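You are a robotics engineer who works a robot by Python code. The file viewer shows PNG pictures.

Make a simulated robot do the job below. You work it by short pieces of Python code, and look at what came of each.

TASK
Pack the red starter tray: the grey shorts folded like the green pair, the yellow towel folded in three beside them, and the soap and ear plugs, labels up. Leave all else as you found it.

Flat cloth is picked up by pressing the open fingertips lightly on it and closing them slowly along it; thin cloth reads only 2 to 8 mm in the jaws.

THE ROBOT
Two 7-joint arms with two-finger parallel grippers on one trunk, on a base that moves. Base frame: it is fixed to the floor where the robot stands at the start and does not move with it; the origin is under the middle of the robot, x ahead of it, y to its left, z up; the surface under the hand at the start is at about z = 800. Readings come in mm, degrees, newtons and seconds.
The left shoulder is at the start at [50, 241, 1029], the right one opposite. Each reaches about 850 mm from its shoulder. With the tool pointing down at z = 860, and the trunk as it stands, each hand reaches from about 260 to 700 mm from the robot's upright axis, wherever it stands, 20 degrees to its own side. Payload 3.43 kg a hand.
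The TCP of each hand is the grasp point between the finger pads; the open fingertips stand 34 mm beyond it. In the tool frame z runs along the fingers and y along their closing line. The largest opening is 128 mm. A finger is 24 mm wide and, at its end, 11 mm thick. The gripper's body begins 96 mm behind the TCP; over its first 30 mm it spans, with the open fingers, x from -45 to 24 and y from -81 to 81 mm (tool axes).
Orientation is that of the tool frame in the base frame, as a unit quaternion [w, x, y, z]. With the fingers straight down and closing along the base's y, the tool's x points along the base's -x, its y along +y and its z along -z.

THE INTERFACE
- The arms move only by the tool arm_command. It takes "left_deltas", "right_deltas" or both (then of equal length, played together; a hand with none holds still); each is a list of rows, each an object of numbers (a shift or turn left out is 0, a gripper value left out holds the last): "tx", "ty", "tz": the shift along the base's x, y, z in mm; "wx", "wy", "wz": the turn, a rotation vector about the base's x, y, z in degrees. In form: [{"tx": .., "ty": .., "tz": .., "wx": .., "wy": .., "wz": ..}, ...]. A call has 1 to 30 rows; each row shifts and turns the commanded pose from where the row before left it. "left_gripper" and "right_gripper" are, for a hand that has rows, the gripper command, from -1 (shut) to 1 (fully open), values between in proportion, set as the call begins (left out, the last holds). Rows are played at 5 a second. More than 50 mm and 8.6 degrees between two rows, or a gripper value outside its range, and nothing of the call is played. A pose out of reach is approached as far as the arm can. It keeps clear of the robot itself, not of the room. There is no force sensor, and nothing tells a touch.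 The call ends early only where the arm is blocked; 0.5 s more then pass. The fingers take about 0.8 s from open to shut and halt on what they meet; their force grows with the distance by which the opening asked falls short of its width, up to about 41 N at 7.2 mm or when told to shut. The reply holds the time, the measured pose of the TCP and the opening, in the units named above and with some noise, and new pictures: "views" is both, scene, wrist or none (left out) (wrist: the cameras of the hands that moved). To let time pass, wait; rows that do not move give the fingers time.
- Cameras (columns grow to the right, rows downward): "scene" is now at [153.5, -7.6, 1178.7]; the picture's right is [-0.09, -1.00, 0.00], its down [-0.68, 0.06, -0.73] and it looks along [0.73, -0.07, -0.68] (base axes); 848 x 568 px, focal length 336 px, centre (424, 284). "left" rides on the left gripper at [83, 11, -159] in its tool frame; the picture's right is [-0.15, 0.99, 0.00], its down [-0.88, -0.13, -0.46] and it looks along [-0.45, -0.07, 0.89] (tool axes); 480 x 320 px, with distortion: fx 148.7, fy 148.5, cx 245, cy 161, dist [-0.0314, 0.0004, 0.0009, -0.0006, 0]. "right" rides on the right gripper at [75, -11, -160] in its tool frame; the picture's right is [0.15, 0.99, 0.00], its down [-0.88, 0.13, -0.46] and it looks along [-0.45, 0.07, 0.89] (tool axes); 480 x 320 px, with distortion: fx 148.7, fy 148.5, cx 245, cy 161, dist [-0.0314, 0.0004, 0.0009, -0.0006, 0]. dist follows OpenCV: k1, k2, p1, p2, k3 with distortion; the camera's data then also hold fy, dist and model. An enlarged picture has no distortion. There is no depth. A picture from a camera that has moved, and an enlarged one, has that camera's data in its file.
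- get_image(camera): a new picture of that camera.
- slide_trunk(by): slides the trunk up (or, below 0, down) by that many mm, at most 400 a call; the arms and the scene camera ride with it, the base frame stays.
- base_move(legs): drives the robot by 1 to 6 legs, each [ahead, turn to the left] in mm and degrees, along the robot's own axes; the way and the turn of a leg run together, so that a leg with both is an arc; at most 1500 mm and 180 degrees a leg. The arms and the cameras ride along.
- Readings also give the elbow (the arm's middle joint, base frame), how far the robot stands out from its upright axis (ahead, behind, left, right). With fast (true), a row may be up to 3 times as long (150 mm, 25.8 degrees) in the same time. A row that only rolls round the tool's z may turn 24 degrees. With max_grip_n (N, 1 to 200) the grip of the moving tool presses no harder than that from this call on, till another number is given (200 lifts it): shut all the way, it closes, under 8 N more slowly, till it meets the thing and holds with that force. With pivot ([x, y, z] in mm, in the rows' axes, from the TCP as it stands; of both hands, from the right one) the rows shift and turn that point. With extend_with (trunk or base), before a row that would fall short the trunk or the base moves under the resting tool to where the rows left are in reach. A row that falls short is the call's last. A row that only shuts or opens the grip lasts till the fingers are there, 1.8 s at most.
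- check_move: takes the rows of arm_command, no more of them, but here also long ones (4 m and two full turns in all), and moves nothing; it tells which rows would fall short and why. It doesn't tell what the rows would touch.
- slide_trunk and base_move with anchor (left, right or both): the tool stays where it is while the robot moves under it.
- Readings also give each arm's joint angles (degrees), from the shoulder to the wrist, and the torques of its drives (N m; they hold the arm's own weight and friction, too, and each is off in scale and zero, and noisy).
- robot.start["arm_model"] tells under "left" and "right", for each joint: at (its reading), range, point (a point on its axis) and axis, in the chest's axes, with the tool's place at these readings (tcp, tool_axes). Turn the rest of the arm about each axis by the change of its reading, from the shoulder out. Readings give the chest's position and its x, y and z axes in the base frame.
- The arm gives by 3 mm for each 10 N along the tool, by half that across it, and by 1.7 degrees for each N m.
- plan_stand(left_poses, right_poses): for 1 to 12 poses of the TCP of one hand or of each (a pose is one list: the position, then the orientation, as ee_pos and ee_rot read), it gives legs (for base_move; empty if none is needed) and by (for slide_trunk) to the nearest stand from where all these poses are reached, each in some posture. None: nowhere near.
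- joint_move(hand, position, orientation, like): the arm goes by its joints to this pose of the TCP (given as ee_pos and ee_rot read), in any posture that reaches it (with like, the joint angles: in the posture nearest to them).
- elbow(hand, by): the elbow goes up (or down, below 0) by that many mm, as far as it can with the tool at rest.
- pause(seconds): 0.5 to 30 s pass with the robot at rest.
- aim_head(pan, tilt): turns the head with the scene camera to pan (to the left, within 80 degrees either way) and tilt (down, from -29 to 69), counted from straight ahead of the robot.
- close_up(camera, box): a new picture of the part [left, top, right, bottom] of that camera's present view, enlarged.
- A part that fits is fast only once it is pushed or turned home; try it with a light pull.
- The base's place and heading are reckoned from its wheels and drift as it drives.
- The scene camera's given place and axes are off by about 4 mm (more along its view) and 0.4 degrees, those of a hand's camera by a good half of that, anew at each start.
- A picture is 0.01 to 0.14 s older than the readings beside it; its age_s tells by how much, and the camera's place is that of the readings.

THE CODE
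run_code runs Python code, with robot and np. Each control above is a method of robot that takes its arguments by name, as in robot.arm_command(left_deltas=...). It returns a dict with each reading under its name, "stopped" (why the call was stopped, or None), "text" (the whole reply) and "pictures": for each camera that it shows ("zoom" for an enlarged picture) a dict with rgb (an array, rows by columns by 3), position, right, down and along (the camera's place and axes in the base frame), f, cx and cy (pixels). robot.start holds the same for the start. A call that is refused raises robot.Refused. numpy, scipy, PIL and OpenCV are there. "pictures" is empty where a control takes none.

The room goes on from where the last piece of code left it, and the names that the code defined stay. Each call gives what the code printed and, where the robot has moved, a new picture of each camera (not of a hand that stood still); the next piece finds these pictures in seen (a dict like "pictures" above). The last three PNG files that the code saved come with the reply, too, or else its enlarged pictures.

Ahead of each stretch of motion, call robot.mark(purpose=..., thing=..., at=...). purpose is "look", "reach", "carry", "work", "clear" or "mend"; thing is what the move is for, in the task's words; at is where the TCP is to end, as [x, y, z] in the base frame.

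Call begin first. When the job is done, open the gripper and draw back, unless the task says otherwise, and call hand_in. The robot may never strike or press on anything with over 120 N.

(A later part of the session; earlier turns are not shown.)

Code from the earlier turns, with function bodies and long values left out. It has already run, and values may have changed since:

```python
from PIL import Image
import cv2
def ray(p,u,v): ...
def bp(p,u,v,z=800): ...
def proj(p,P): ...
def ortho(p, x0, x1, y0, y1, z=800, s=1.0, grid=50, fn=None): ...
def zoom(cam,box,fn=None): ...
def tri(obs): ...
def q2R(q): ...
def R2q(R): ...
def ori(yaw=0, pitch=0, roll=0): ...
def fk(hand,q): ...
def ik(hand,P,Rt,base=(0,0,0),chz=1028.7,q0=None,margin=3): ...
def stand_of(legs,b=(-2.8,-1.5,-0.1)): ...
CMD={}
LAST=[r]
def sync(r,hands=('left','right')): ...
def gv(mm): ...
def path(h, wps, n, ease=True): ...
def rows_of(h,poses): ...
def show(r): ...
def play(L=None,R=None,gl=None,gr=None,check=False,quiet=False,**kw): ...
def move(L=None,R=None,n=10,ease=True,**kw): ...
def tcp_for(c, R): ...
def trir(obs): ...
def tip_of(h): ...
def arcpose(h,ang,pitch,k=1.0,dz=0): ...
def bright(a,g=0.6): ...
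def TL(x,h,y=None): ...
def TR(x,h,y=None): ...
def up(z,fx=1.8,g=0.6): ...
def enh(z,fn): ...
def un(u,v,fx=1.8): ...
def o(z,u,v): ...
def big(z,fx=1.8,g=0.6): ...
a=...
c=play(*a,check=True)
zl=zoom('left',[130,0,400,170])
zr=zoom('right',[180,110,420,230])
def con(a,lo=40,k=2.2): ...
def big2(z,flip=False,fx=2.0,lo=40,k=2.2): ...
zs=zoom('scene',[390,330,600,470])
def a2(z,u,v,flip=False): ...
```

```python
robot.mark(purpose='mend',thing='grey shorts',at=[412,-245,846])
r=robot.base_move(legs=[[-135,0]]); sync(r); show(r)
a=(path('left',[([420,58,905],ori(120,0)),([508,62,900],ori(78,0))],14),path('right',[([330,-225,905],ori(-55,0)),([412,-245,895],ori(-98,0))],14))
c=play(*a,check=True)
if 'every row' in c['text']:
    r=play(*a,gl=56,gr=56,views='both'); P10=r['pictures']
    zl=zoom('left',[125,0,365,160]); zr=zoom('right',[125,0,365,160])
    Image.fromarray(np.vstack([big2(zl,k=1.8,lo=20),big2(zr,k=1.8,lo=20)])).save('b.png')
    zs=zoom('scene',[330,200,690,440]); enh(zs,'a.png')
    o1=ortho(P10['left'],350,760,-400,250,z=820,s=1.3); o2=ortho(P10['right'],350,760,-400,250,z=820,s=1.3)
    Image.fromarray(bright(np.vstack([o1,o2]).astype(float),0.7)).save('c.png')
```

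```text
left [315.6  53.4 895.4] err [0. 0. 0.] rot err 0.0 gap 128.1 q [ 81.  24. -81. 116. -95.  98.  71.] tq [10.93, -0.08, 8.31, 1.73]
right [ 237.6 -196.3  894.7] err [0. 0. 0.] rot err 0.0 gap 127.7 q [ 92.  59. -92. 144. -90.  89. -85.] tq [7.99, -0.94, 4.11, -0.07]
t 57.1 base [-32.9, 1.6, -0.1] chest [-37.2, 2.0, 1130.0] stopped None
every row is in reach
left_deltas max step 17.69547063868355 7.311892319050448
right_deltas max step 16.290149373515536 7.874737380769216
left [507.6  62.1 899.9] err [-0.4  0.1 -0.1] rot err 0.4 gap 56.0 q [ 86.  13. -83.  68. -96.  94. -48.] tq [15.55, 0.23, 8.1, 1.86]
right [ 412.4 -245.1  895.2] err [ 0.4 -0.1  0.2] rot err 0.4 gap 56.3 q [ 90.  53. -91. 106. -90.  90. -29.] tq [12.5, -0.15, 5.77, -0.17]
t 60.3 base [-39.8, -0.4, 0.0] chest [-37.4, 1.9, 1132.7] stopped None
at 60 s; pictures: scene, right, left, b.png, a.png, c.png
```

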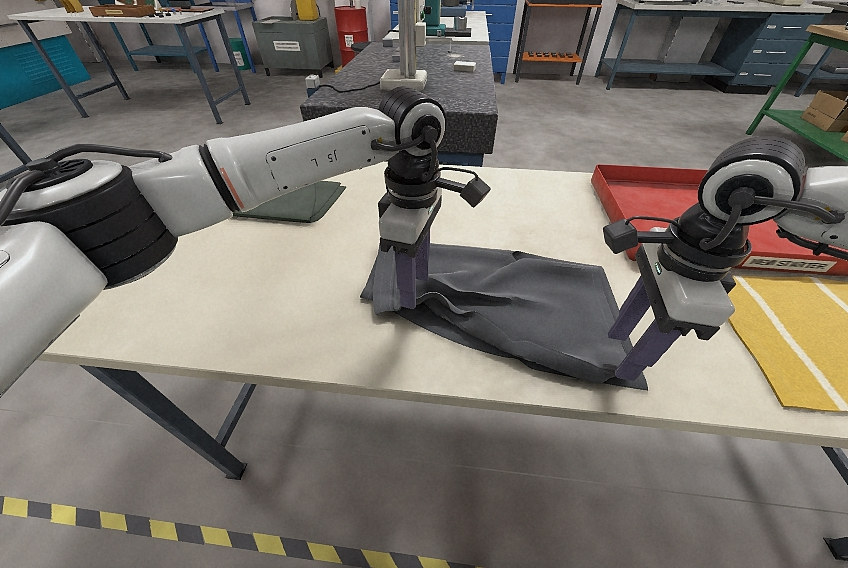

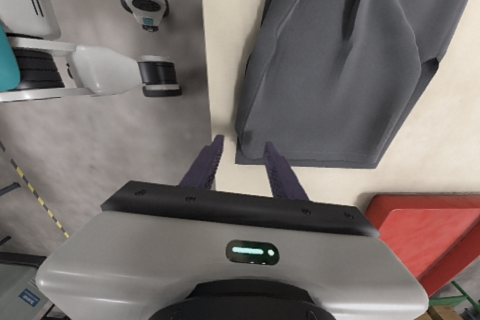

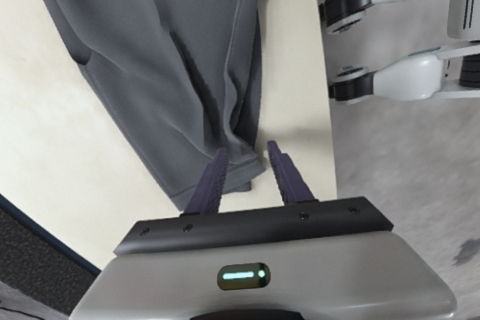

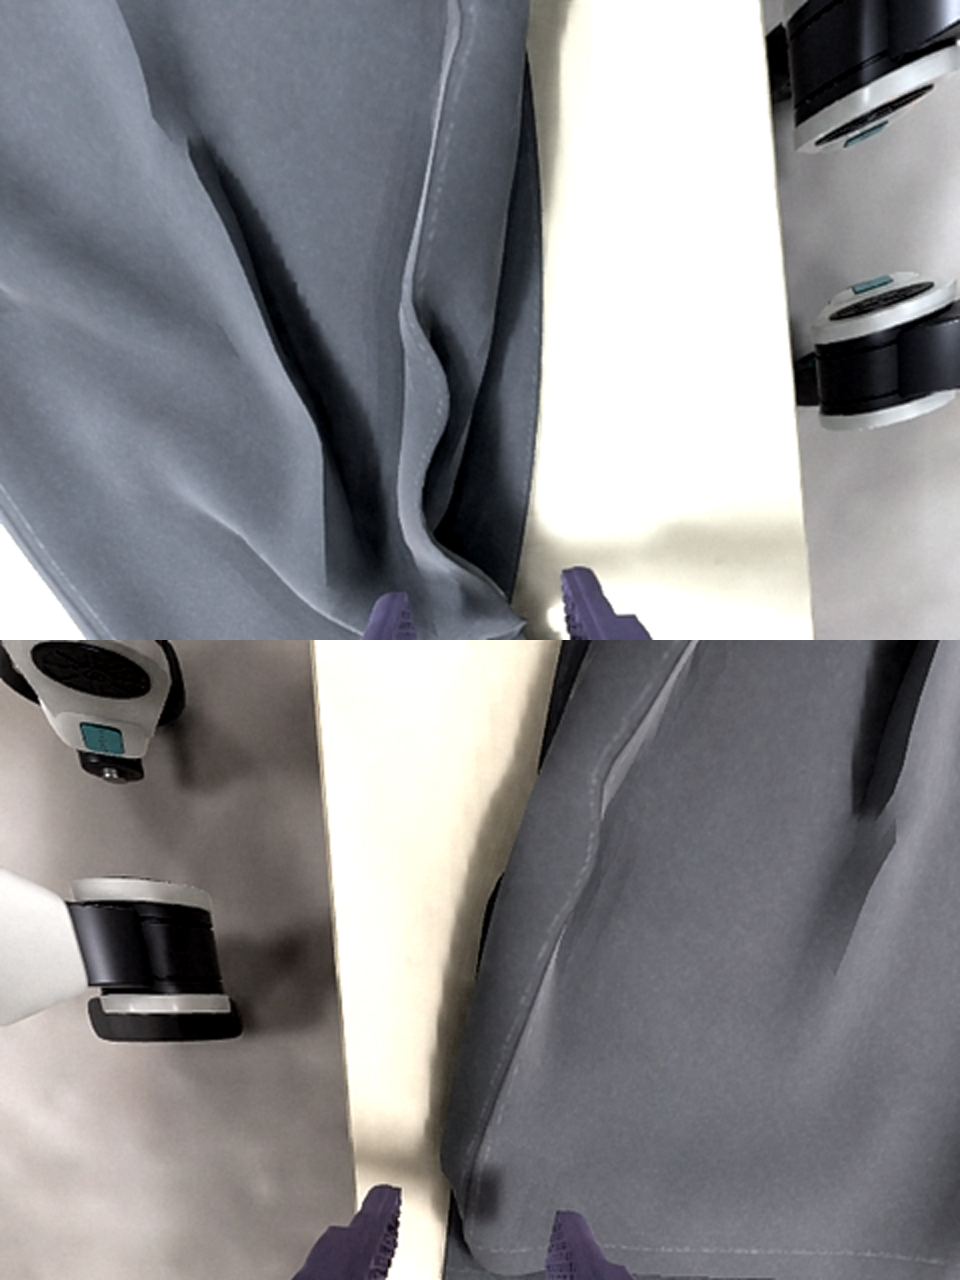

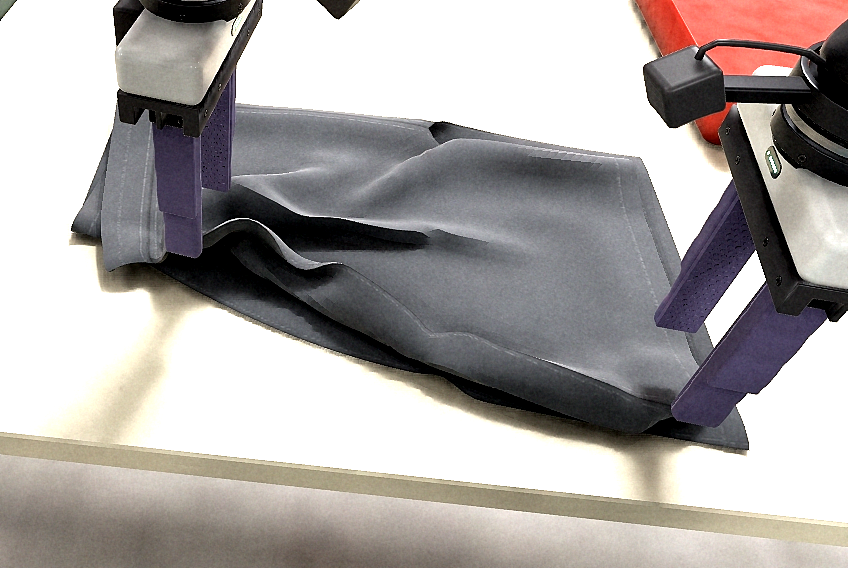

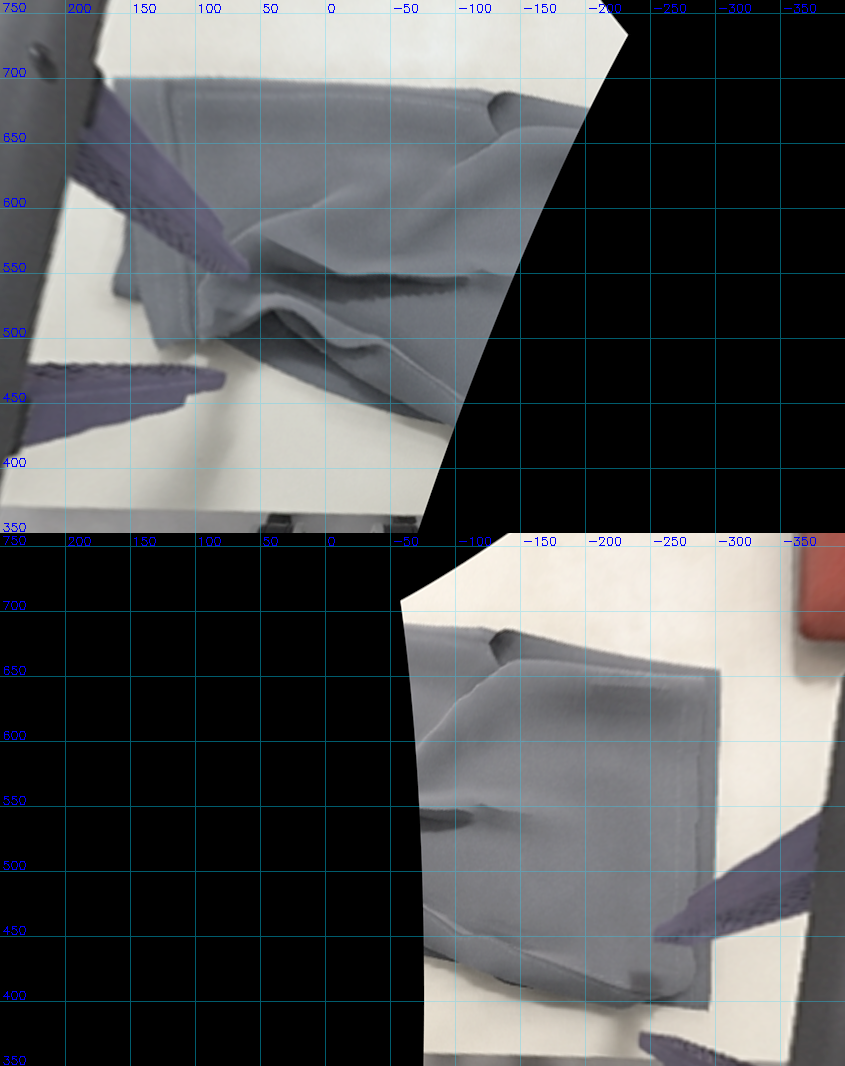

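```python
print('arch',trir([a2(zl,422,505),(zs,245,219)]))
print('dip',trir([a2(zl,447,395),(zs,310,267)]))
print('waist',trir([a2(zl,525,625),(zs,172,256)]))
print('notch',trir([a2(zr,597,780-640),(zs,430,337),a2(zl,460,15)]))
print('kink R',trir([a2(zr,441,1165-640),(zs,637,432)]))
for z in (820,828): print(z,[bp(*a2(zr,u,v-640),z) for u,v in [(535,985),(510,1050),(490,1120),(470,1190)]])
print([bp(*a2(zr,u,v-640),812) for u,v in [(474,985),(455,1060),(445,1120)]])
print('trough',[bp(*a2(zl,u,v),815) for u,v in [(370,480),(375,550),(360,400)]],'pleat',[bp(*a2(zl,u,v),835) for u,v in [(323,440),(326,570)]])
```

```text
arch (array([515.5,  23.9, 855.4]), [[0.9, 4.5], [4.2, 1.4]])
dip (array([492.8, -16.1, 835.3]), [[-2.3, -9.6], [-8.8, -1.7]])
waist (array([494.4,  83.3, 838.2]), [[0.1, -5.6], [-5.3, -4.0]])
notch (array([ 449.6, -106.4,  820. ]), [[-0.8, 3.7], [-2.3, -2.0], [1.5, -0.5]])
kink R (array([ 393.8, -236.8,  807.5]), [[-0.5, 1.4], [-2.2, -0.6]])
820 [array([ 432.5, -163.6,  820. ]), array([ 423.8, -186.2,  820. ]), array([ 416.2, -213.1,  820. ]), array([ 407.7, -243.3,  820. ])]
828 [array([ 431.8, -163.8,  828. ]), array([ 423.4, -185.6,  828. ]), array([ 416.1, -211.6,  828. ]), array([ 407.9, -240.8,  828. ])]
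[array([ 409.5, -163.5,  812. ]), array([ 401.6, -190.6,  812. ]), array([ 396.9, -214.7,  812. ])]
trough [array([538.5,  10.2, 815. ]), array([550. ,  39.2, 815. ]), array([528.5, -19.7, 815. ])] pleat [array([544. , -11.8, 835. ]), array([567.6,  35.3, 835. ])]
at 60 s; pictures: none, as the robot has not moved
```

```python
OL=ori(82,0); OR=ori(-101,0)
a=(path('left',[([517,32,893],OL),([517,28,861],OL)],6),path('right',[([413,-220,875],OR),([412,-217,845],OR)],6))
r=play(*a,gl=46,gr=52)
for gl_,gr_,sl,sr in ((30,36,-2,-7),(15,18,-2,-7),(0,0,-1,-5)):
    r=play([(CMD['left'][0]+[sl,0,0],OL)],[(CMD['right'][0]+[sr,1,0],OR)],gl=gl_,gr=gr_,quiet=True)
show(r)
zl=zoom('left',[165,70,325,177]); zr=zoom('right',[165,70,325,177])
Image.fromarray(np.vstack([big2(zl,k=1.8,lo=10,fx=1.6),big2(zr,k=1.8,lo=10,fx=1.6)])).save('b.png')
zs=zoom('scene',[330,200,690,440]); enh(zs,'a.png')
```

```text
left [516.5  28.1 861.3] err [-0.5  0.1  0.3] rot err 0.2 gap 46.0 q [ 84.   6. -85.  59. -98.  91. -45.] tq [14.85, 0.1, 7.11, 2.25]
right [ 411.7 -216.5  845.2] err [-0.3  0.5  0.2] rot err 0.1 gap 52.3 q [ 87.  48. -95. 105. -94.  84. -22.] tq [12.73, -0.27, 6.3, 0.48]
t 62.0 base [-39.8, -0.4, 0.0] chest [-37.5, 1.9, 1129.8] stopped None
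left [511.6  28.  861. ] err [-0.4 -0.   0. ] rot err 0.3 gap 2.5 q [ 84.   6. -85.  61. -98.  91. -44.] tq [15.1, -0.41, 7.39, 1.91]
right [ 392.7 -213.7  845. ] err [-0.3  0.3  0. ] rot err 0.3 gap 2.5 q [ 87.  50. -95. 110. -95.  84. -18.] tq [12.13, 0.28, 5.64, -0.26]
t 64.7 base [-39.8, -0.4, 0.0] chest [-37.5, 2.0, 1129.8] stopped None
at 65 s; pictures: scene, right, left, b.png, a.png
```

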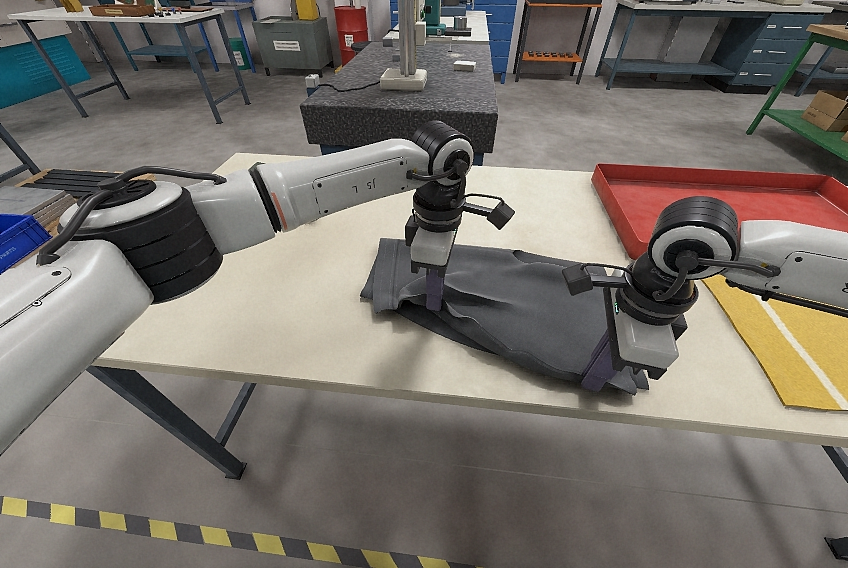

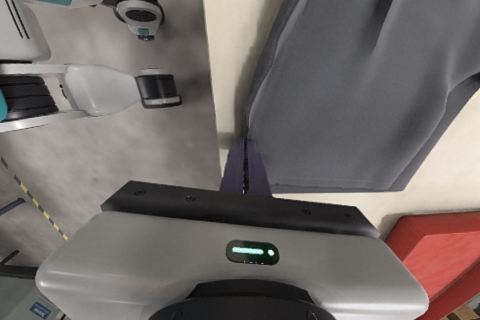

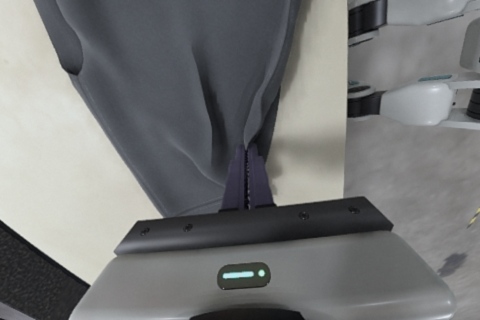

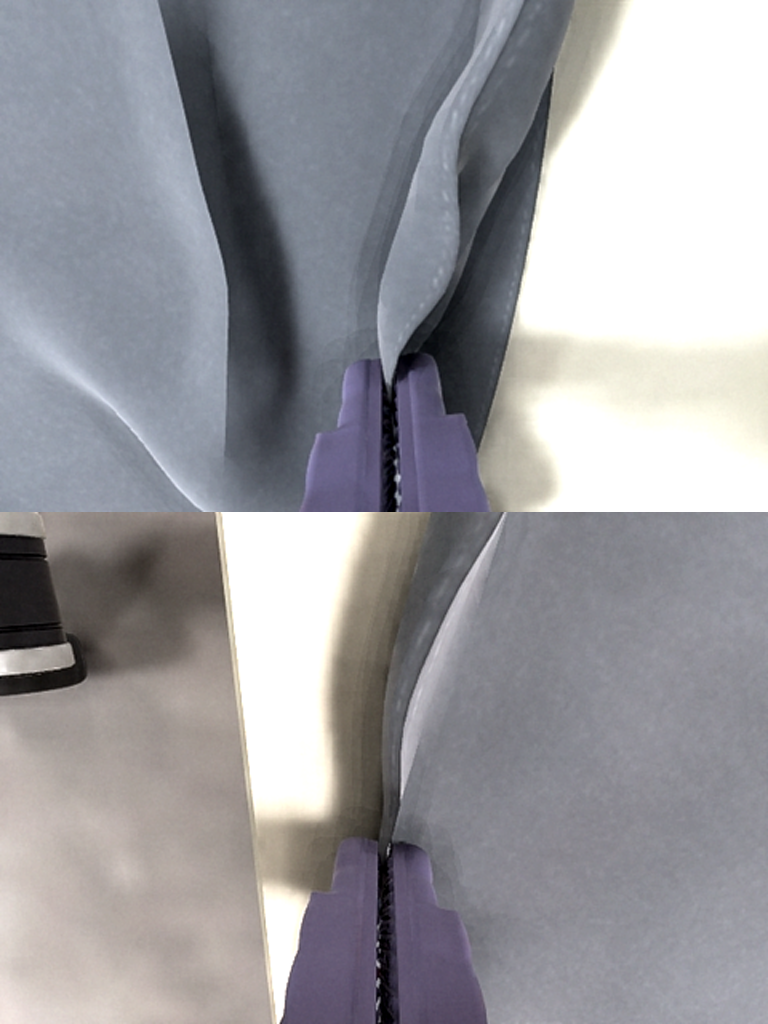

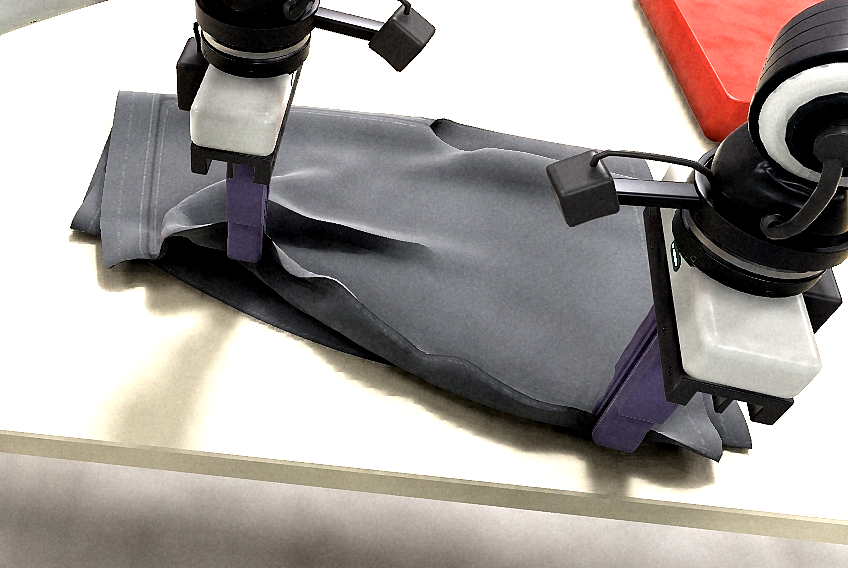

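```python
def tipP(c,O): return (np.array(c,float)-34*O.as_matrix()[:,2],O)
def tip0(h): P,R=CMD[h]; return P+34*R.as_matrix()[:,2]
print(tip0('left'),tip0('right'))
Lw=[tipP([535,36,872],ori(85,8)),tipP([615,43,938],ori(88,25)),tipP([700,45,1003],ori(88,40))]
Rw=[tipP([440,-222,875],ori(-97,8)),tipP([560,-232,985],ori(-92,25)),tipP([688,-236,1085],ori(-92,40))]
a=(path('left',Lw,14),path('right',Rw,14))
c=play(*a,check=True)
if 'every row' in c['text']:
    r=play(*a,views='both')
    zs=zoom('scene',[330,80,700,400]); enh(zs,'a.png')
```

```text
[512.  28. 827.] [ 393. -214.  811.]
every row is in reach
left_deltas max step 22.477427612430226 3.9354942146582683
right_deltas max step 34.67300457813825 3.9497536628995906
left [ 677.6   43.9 1029.5] err [-0.5 -1.1  0.5] rot err 0.1 gap 2.5 q [  97.    6.  -86.   56. -118.   72.  -39.] tq [15.79, 1.69, 6.31, 0.38]
right [ 666.  -235.8 1110.3] err [-0.1  0.2 -0.7] rot err 0.4 gap 2.6 q [ 105.   33.  -84.   68. -107.   75.  -52.] tq [17.58, 0.45, 5.32, -0.89]
t 68.1 base [-39.8, -0.5, 0.0] chest [-37.3, 1.9, 1129.1] stopped None
at 68 s; pictures: scene, right, left, a.png
```

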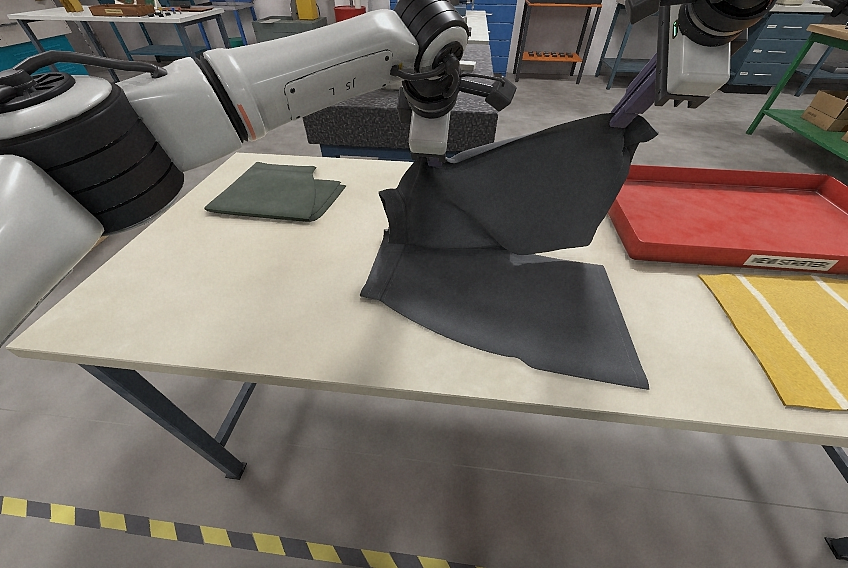

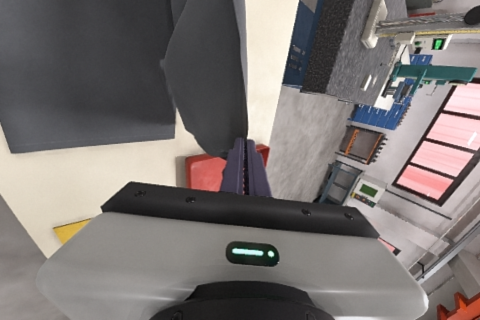

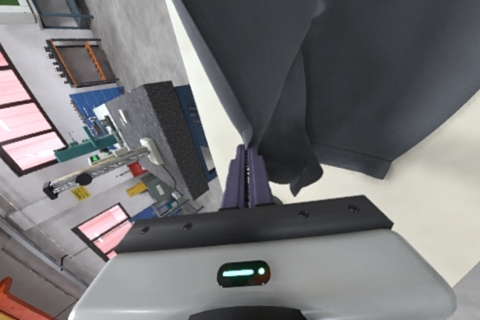

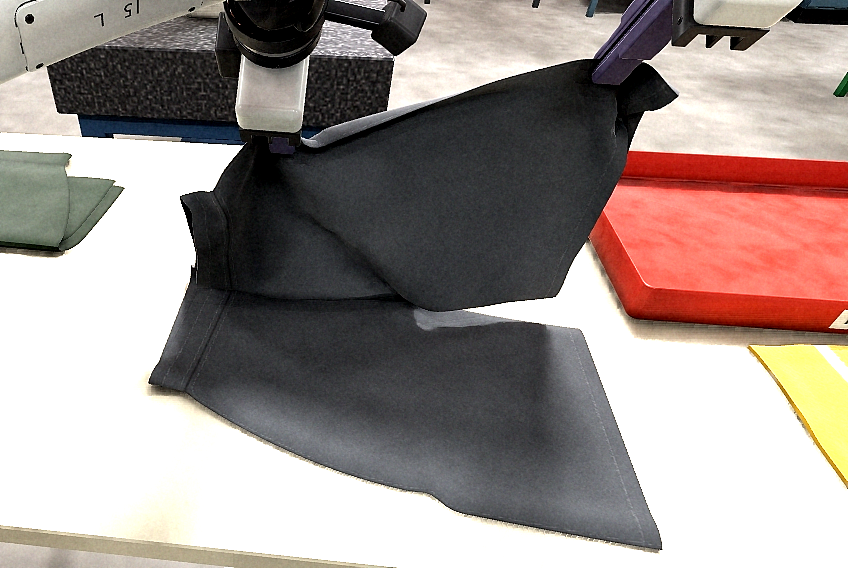

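```python
zr=zoom('right',[90,0,330,160]); zl=zoom('left',[160,0,480,213])
Image.fromarray(np.vstack([big2(zr,k=2.0,lo=10),big2(zl,k=2.0,lo=10)])).save('b.png')
print('low leg',[bp(zs,u,v,806) for u,v in [(661,548),(583,330),(149,383),(187,394),(437,497),(232,290)]])
print('top inseam corner at x=690', [ (lambda d,o_: o_+d*(x-o_[0])/d[0])(ray(zs,557,296),zs['position']) for x in (670,690,710)])
```

```text
low leg [array([ 388.7, -306.5,  806. ]), array([ 667.6, -320.9,  806. ]), array([538.9, 169.3, 806. ]), array([526.8, 125.8, 806. ]), array([ 422.7, -122.8,  806. ]), array([706.4, 100.2, 806. ])]
top inseam corner at x=690 [array([ 670. , -276. ,  851.9]), array([ 690. , -286.3,  836.7]), array([ 710. , -296.6,  821.4])]
at 71 s; pictures: b.png
```

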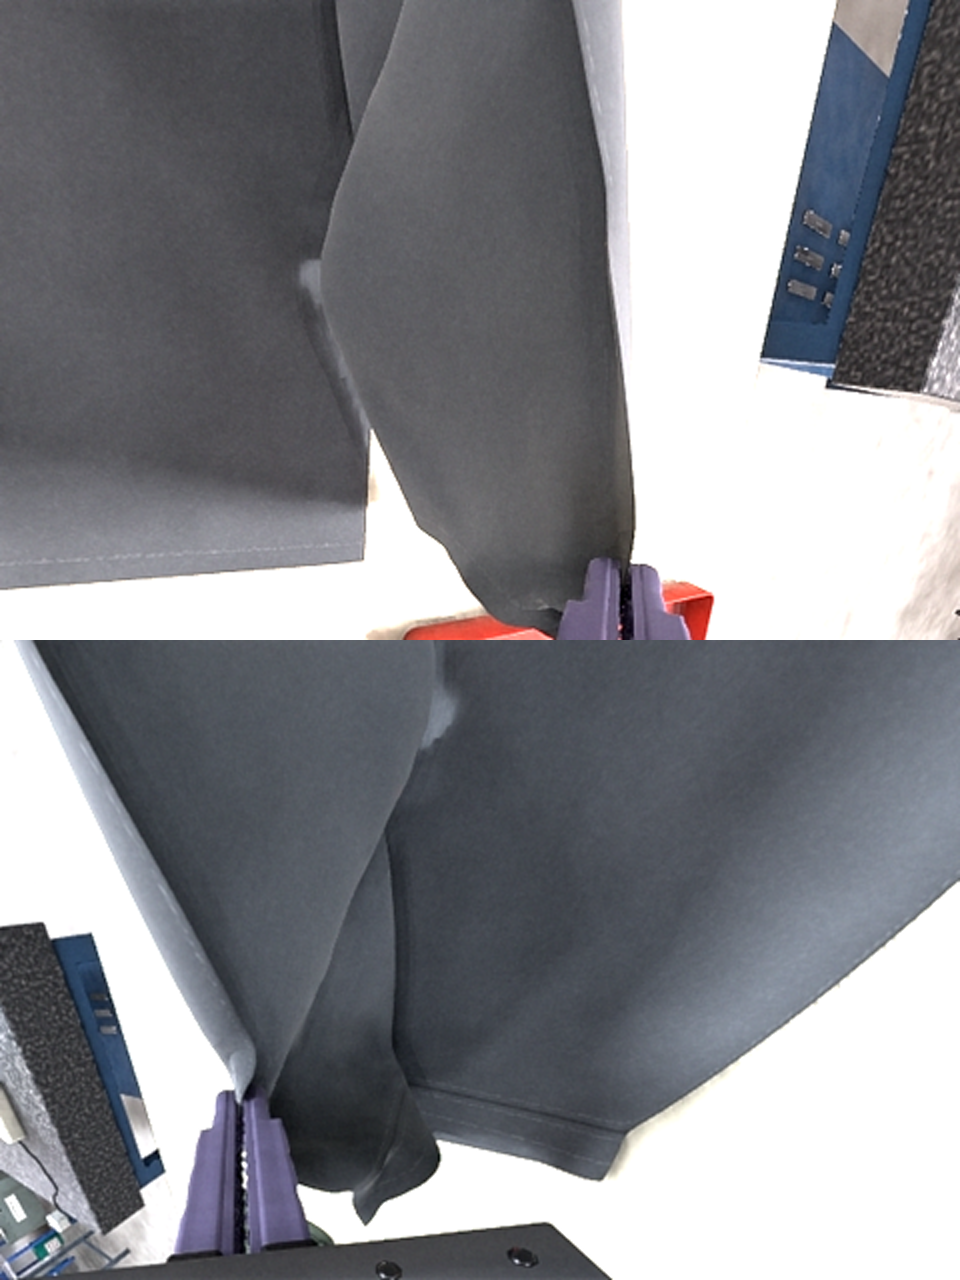

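```python
r=move([tipP([702,33,1020],ori(88,40))],[tipP([690,-251,1101],ori(-92,40))],n=3,views='both')
zs=zoom('scene',[330,80,700,400]); enh(zs,'a.png')
print('low leg',[bp(zs,u,v,806) for u,v in [(661,548)]])
```

```text
left [ 679.7   31.9 1046.5] err [-0.4 -1.1  0.5] rot err 0.2 gap 2.5 q [  98.    4.  -85.   52. -117.   73.  -41.] tq [16.48, 1.95, 6.19, 0.21]
right [ 668.2 -250.4 1126.6] err [ 0.1  0.6 -0.4] rot err 0.5 gap 2.6 q [ 106.   34.  -83.   66. -105.   76.  -55.] tq [17.37, 0.48, 5.08, -1.01]
t 71.9 base [-39.8, -0.4, 0.0] chest [-37.3, 2.0, 1129.1] stopped None
low leg [array([ 388.7, -306.5,  806. ])]
at 72 s; pictures: scene, right, left, a.png
```

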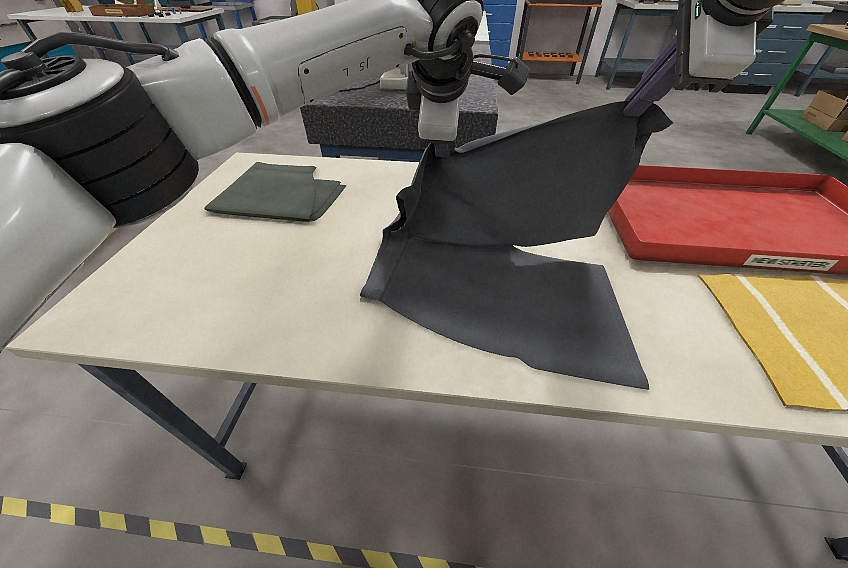

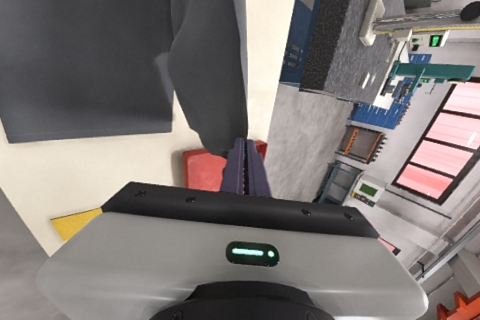

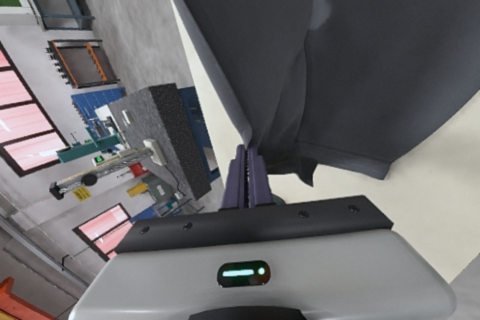

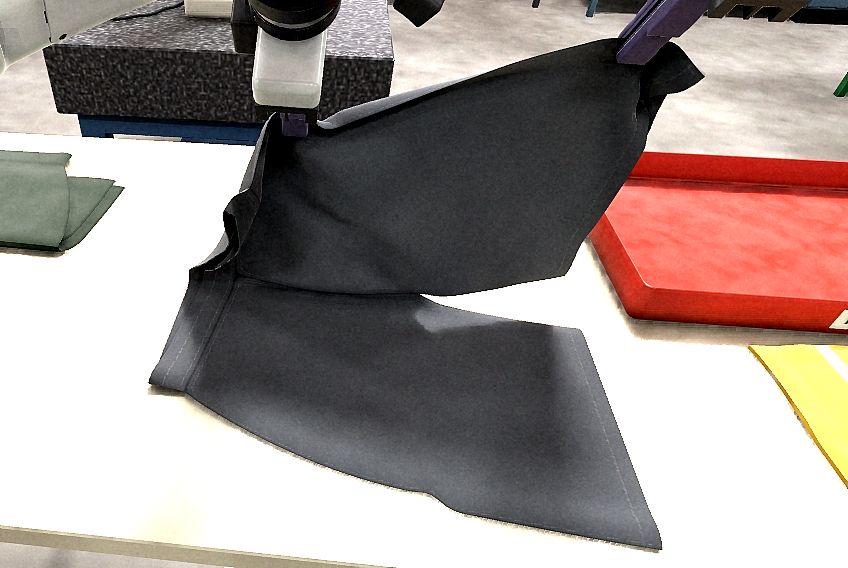

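```python
Lw=[tipP([655,42,968],ori(88,42)),tipP([600,48,910],ori(88,45)),tipP([542,50,852],ori(88,48))]
Rw=[tipP([625,-247,1032],ori(-92,42)),tipP([540,-238,942],ori(-92,44)),tipP([457,-232,858],ori(-92,45))]
a=(path('left',Lw,16),path('right',Rw,16))
fin=(a[0]+[tipP([510,50,826],ori(88,48))],a[1]+[tipP([420,-232,826],ori(-92,45))])
c=play(*fin,check=True)
if 'every row' in c['text']:
    r=play(*a,views='both')
    zs=zoom('scene',[330,200,690,440]); enh(zs,'a.png')
    o1=ortho(r['pictures']['left'],350,760,-400,250,z=815,s=1.3); o2=ortho(zs,350,760,-400,250,z=815,s=1.3)
    Image.fromarray(bright(np.vstack([o1,o2]).astype(float),0.7)).save('c.png')
```

```text
every row is in reach
left_deltas max step 41.23105625617665 0.6809519107408404
right_deltas max step 48.91829923453996 0.48498195867698246
left [515.7  49.7 874.5] err [-1.  -0.3 -0.3] rot err 0.3 gap 2.5 q [  83.   22. -100.  108. -149.   80.    3.] tq [12.74, 1.02, 9.03, 0.84]
right [ 432.9 -231.6  882. ] err [-0.1  0.4 -0. ] rot err 0.2 gap 2.5 q [  81.   64. -100.  136. -151.   72.   -3.] tq [9.29, 1.73, 4.87, 0.28]
t 76.8 base [-39.8, -0.4, 0.0] chest [-37.5, 1.9, 1129.0] stopped None
at 77 s; pictures: scene, right, left, a.png, c.png
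```

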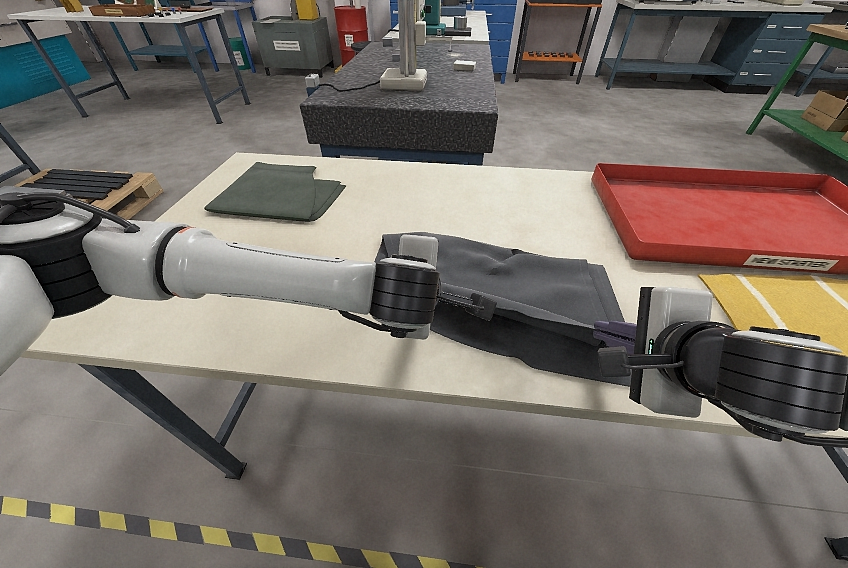

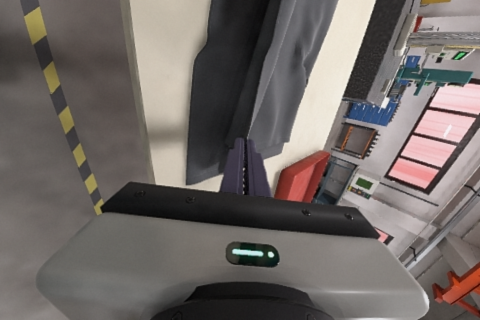

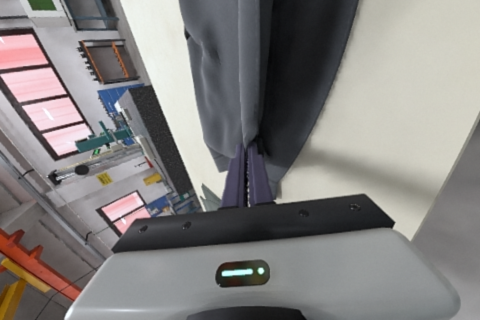

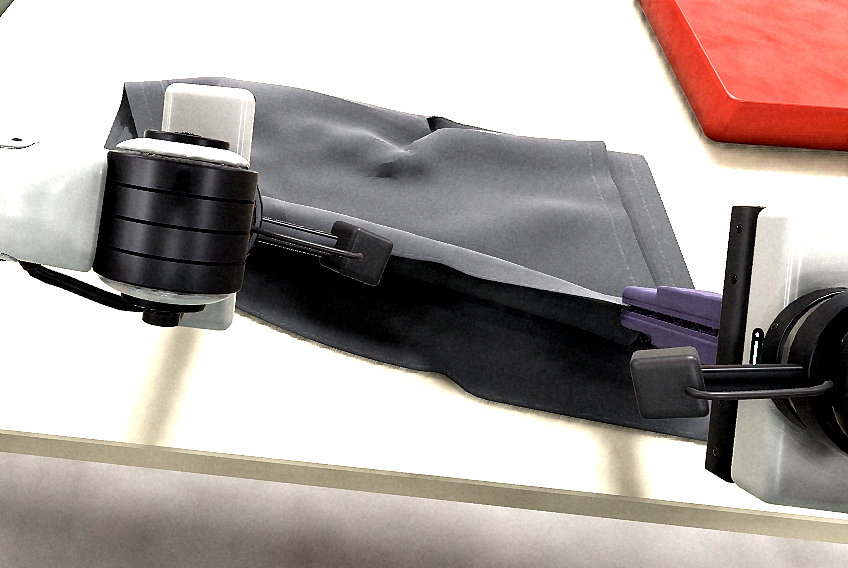

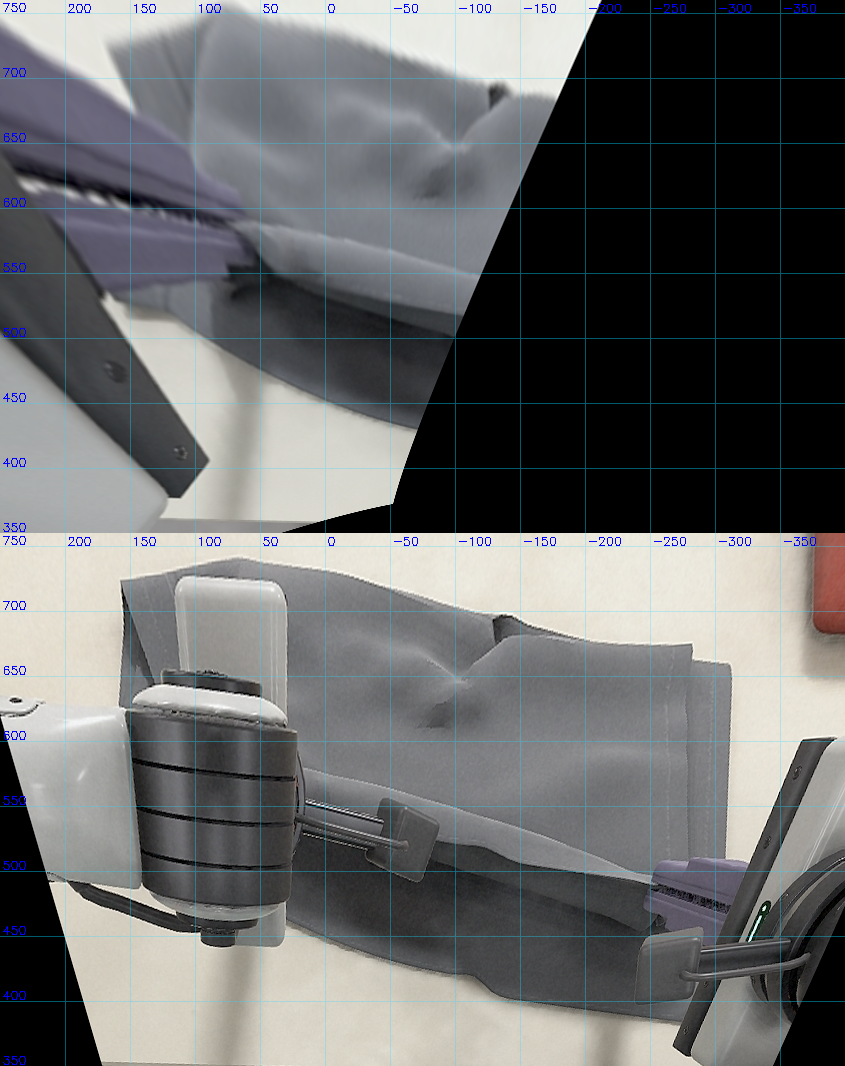

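```python
OL=ori(88,48); OR=ori(-92,45)
a=(path('left',[tipP([524,40,842],OL),tipP([502,37,825],OL)],6),path('right',[tipP([438,-244,845],OR),tipP([413,-247,825],OR)],6))
r=play(*a,views='both')
zl=zoom('left',[125,0,365,200]); zr=zoom('right',[125,0,365,200])
Image.fromarray(np.vstack([big2(zl,k=1.8,lo=10,fx=1.7),big2(zr,k=1.8,lo=10,fx=1.7)])).save('b.png')
zs=zoom('scene',[330,200,690,440]); enh(zs,'a.png')
```

```text
left [475.4  37.3 847.6] err [-1.3  0.3 -0.2] rot err 0.4 gap 2.5 q [  79.   20. -102.  112. -154.   86.    9.] tq [11.5, 1.14, 7.96, 1.48]
right [ 389.1 -245.7  848.8] err [ 0.1  1.3 -0.2] rot err 0.4 gap 2.5 q [  74.   70. -104.  142. -163.   70.    1.] tq [7.65, 1.86, 3.9, 1.65]
t 78.7 base [-39.7, -0.4, 0.0] chest [-37.3, 2.0, 1129.0] stopped None
at 79 s; pictures: scene, right, left, b.png, a.png
```

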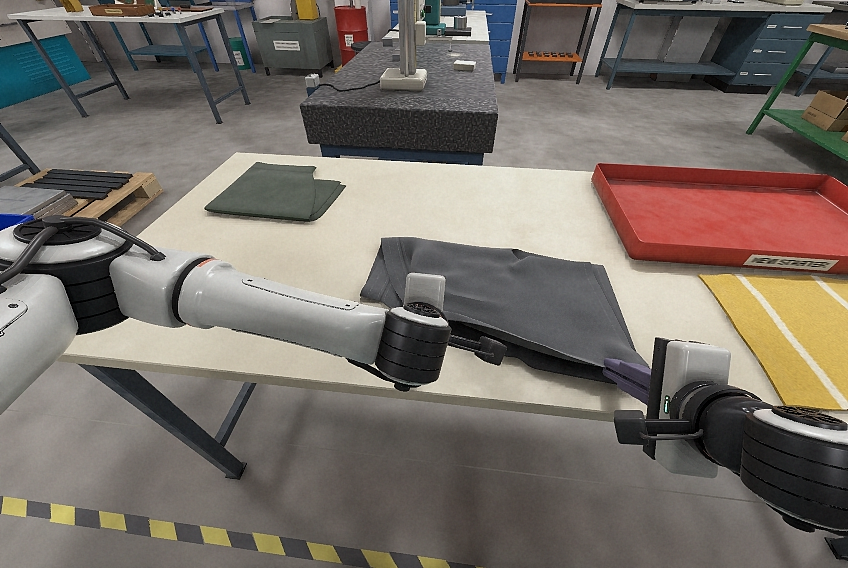

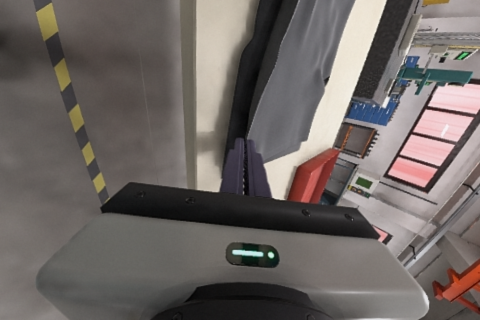

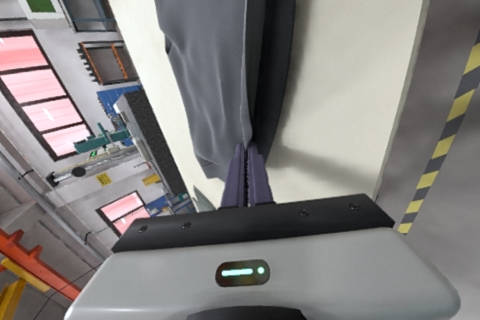

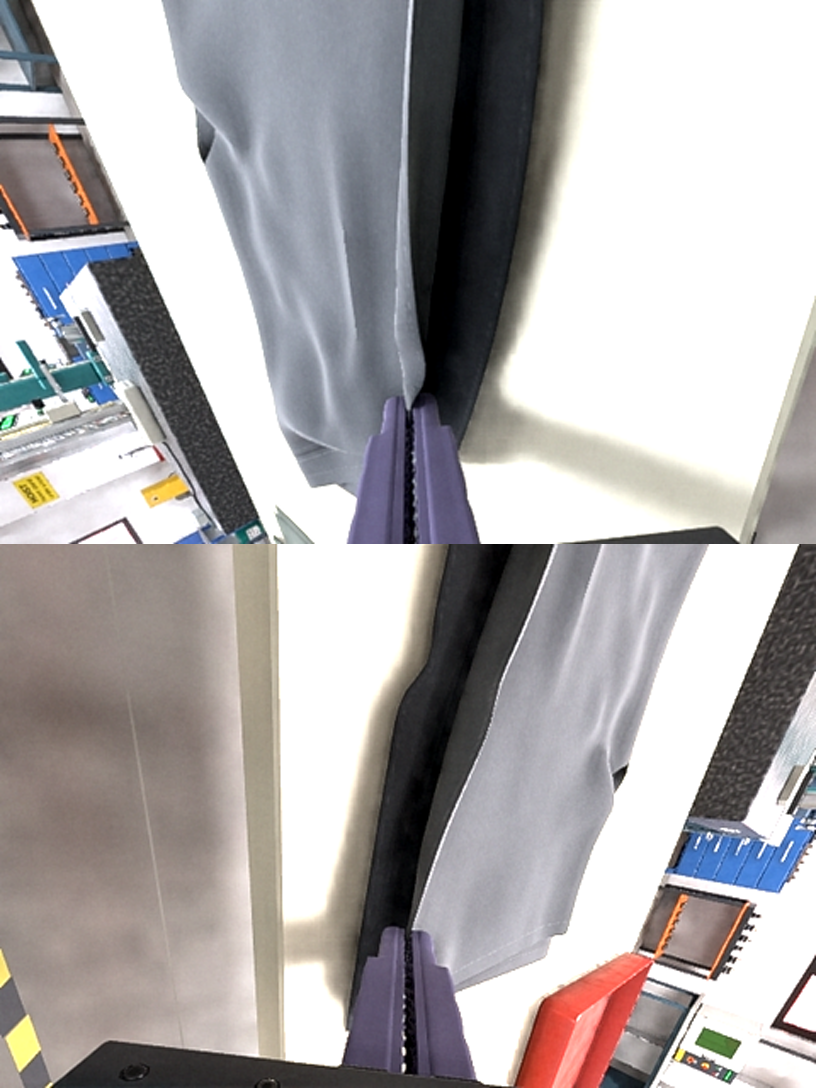

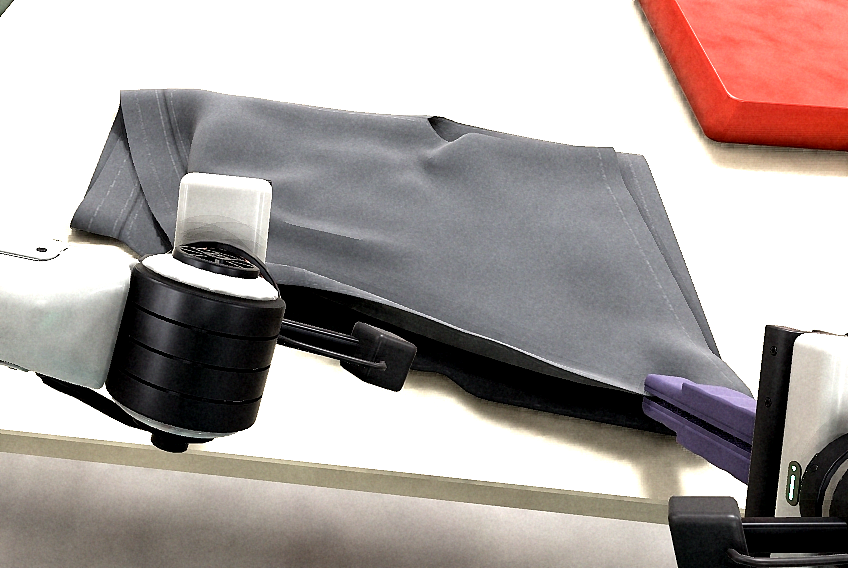

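```python
robot.mark(purpose='clear',thing='grey shorts',at=[480,60,900])
tl,tr=tip0('left'),tip0('right')
L=[tipP(tl,OL),tipP(tl+[-2,0,2],OL),tipP(tl+[-12,0,11],ori(88,46)),tipP(tl+[-24,0,25],ori(88,42)),tipP(tl+[-32,2,42],ori(90,36))]
R=[tipP(tr,OR),tipP(tr+[-2,0,2],ori(-92,44)),tipP(tr+[-11,0,12],ori(-92,40)),tipP(tr+[-21,0,26],ori(-92,35)),tipP(tr+[-28,0,43],ori(-90,29))]
c=play(L,R,check=True)
if 'every row' in c['text']:
    r=play(L,R,gl=18,gr=18,quiet=True)
    robot.mark(purpose='mend',thing='grey shorts',at=[545,130,930])
    a=(path('left',[([490,90,935],ori(130,15)),([540,135,940],ori(172,0))],13),path('right',[([420,-240,940],ori(-50,12)),([480,-230,970],ori(-10,0))],13))
    c=play(*a,check=True)
    r=play(*a,gl=60,gr=70,views='both')
    zs=zoom('scene',[330,200,690,440]); enh(zs,'a.png')
    o1=ortho(r['pictures']['left'],350,760,-400,250,z=812,s=1.3); o2=ortho(r['pictures']['right'],350,760,-400,250,z=812,s=1.3)
    Image.fromarray(bright(np.vstack([o1,o2]).astype(float),0.7)).save('c.png')
```

```text
every row is in reach
left_deltas max step 20.039005278256926 6.324266269575504
right_deltas max step 19.301113742418508 6.32426626957551
every row is in reach
left_deltas max step 13.486314928372861 8.52742345464207
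right_deltas max step 12.787731024860777 8.14100482174471
left [539.3 134.8 939.9] err [-0.7 -0.2 -0.1] rot err 0.3 gap 59.5 q [  85.   18.  -71.   63. -102.  103.   35.] tq [15.38, 0.29, 6.82, 2.8]
right [ 479.2 -229.6  970. ] err [-0.8  0.4  0. ] rot err 0.2 gap 69.7 q [ 100.   41.  -91.   86.  -83.   96. -125.] tq [14.34, -0.59, 5.55, -0.66]
t 88.5 base [-39.8, -0.5, 0.0] chest [-37.5, 2.0, 1130.9] stopped None
at 89 s; pictures: scene, right, left, a.png, c.png
```

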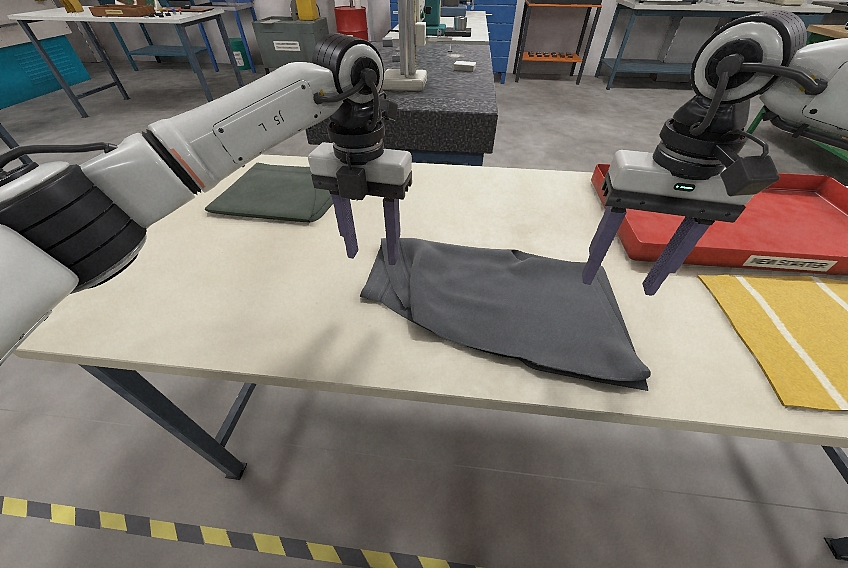

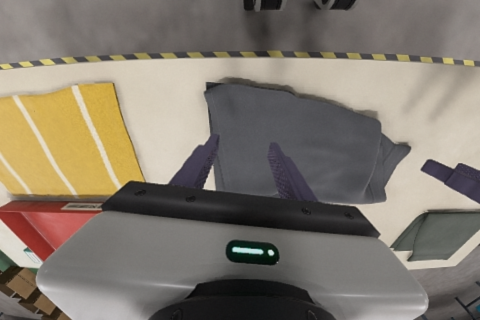

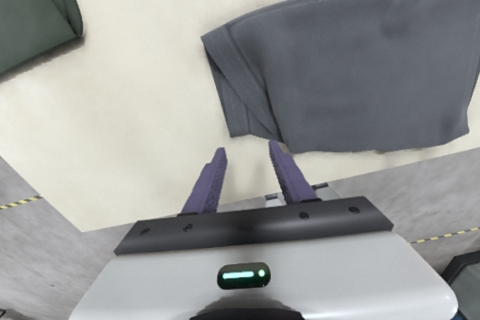

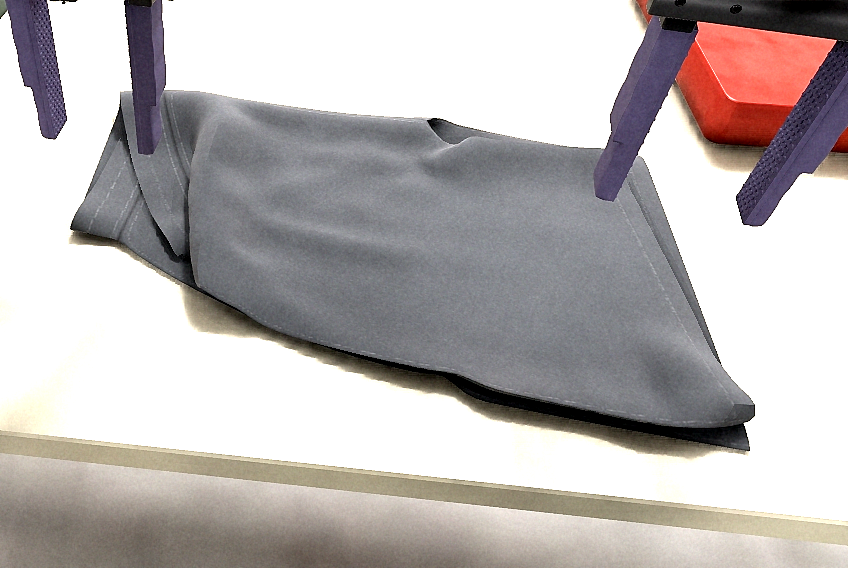

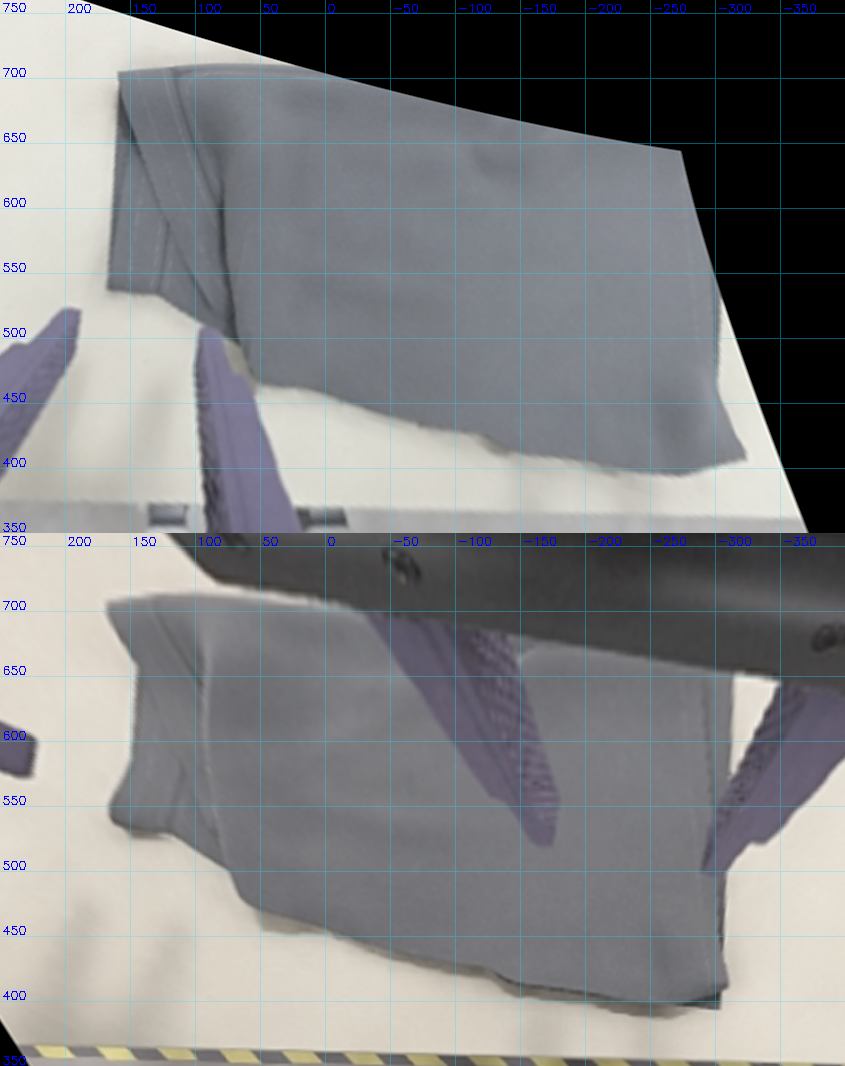

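```python
zl=zoom('left',[190,25,340,165]); zs=zoom('scene',[350,255,450,330]); zr=zoom('right',[340,105,430,200])
Image.fromarray(np.vstack([big2(zl,k=1.8,lo=10,fx=1.7),big2(zr,True,k=1.8,lo=10,fx=1.7)])).save('b.png'); enh(zs,'a.png')
```

```text
at 89 s; pictures: b.png, a.png
```

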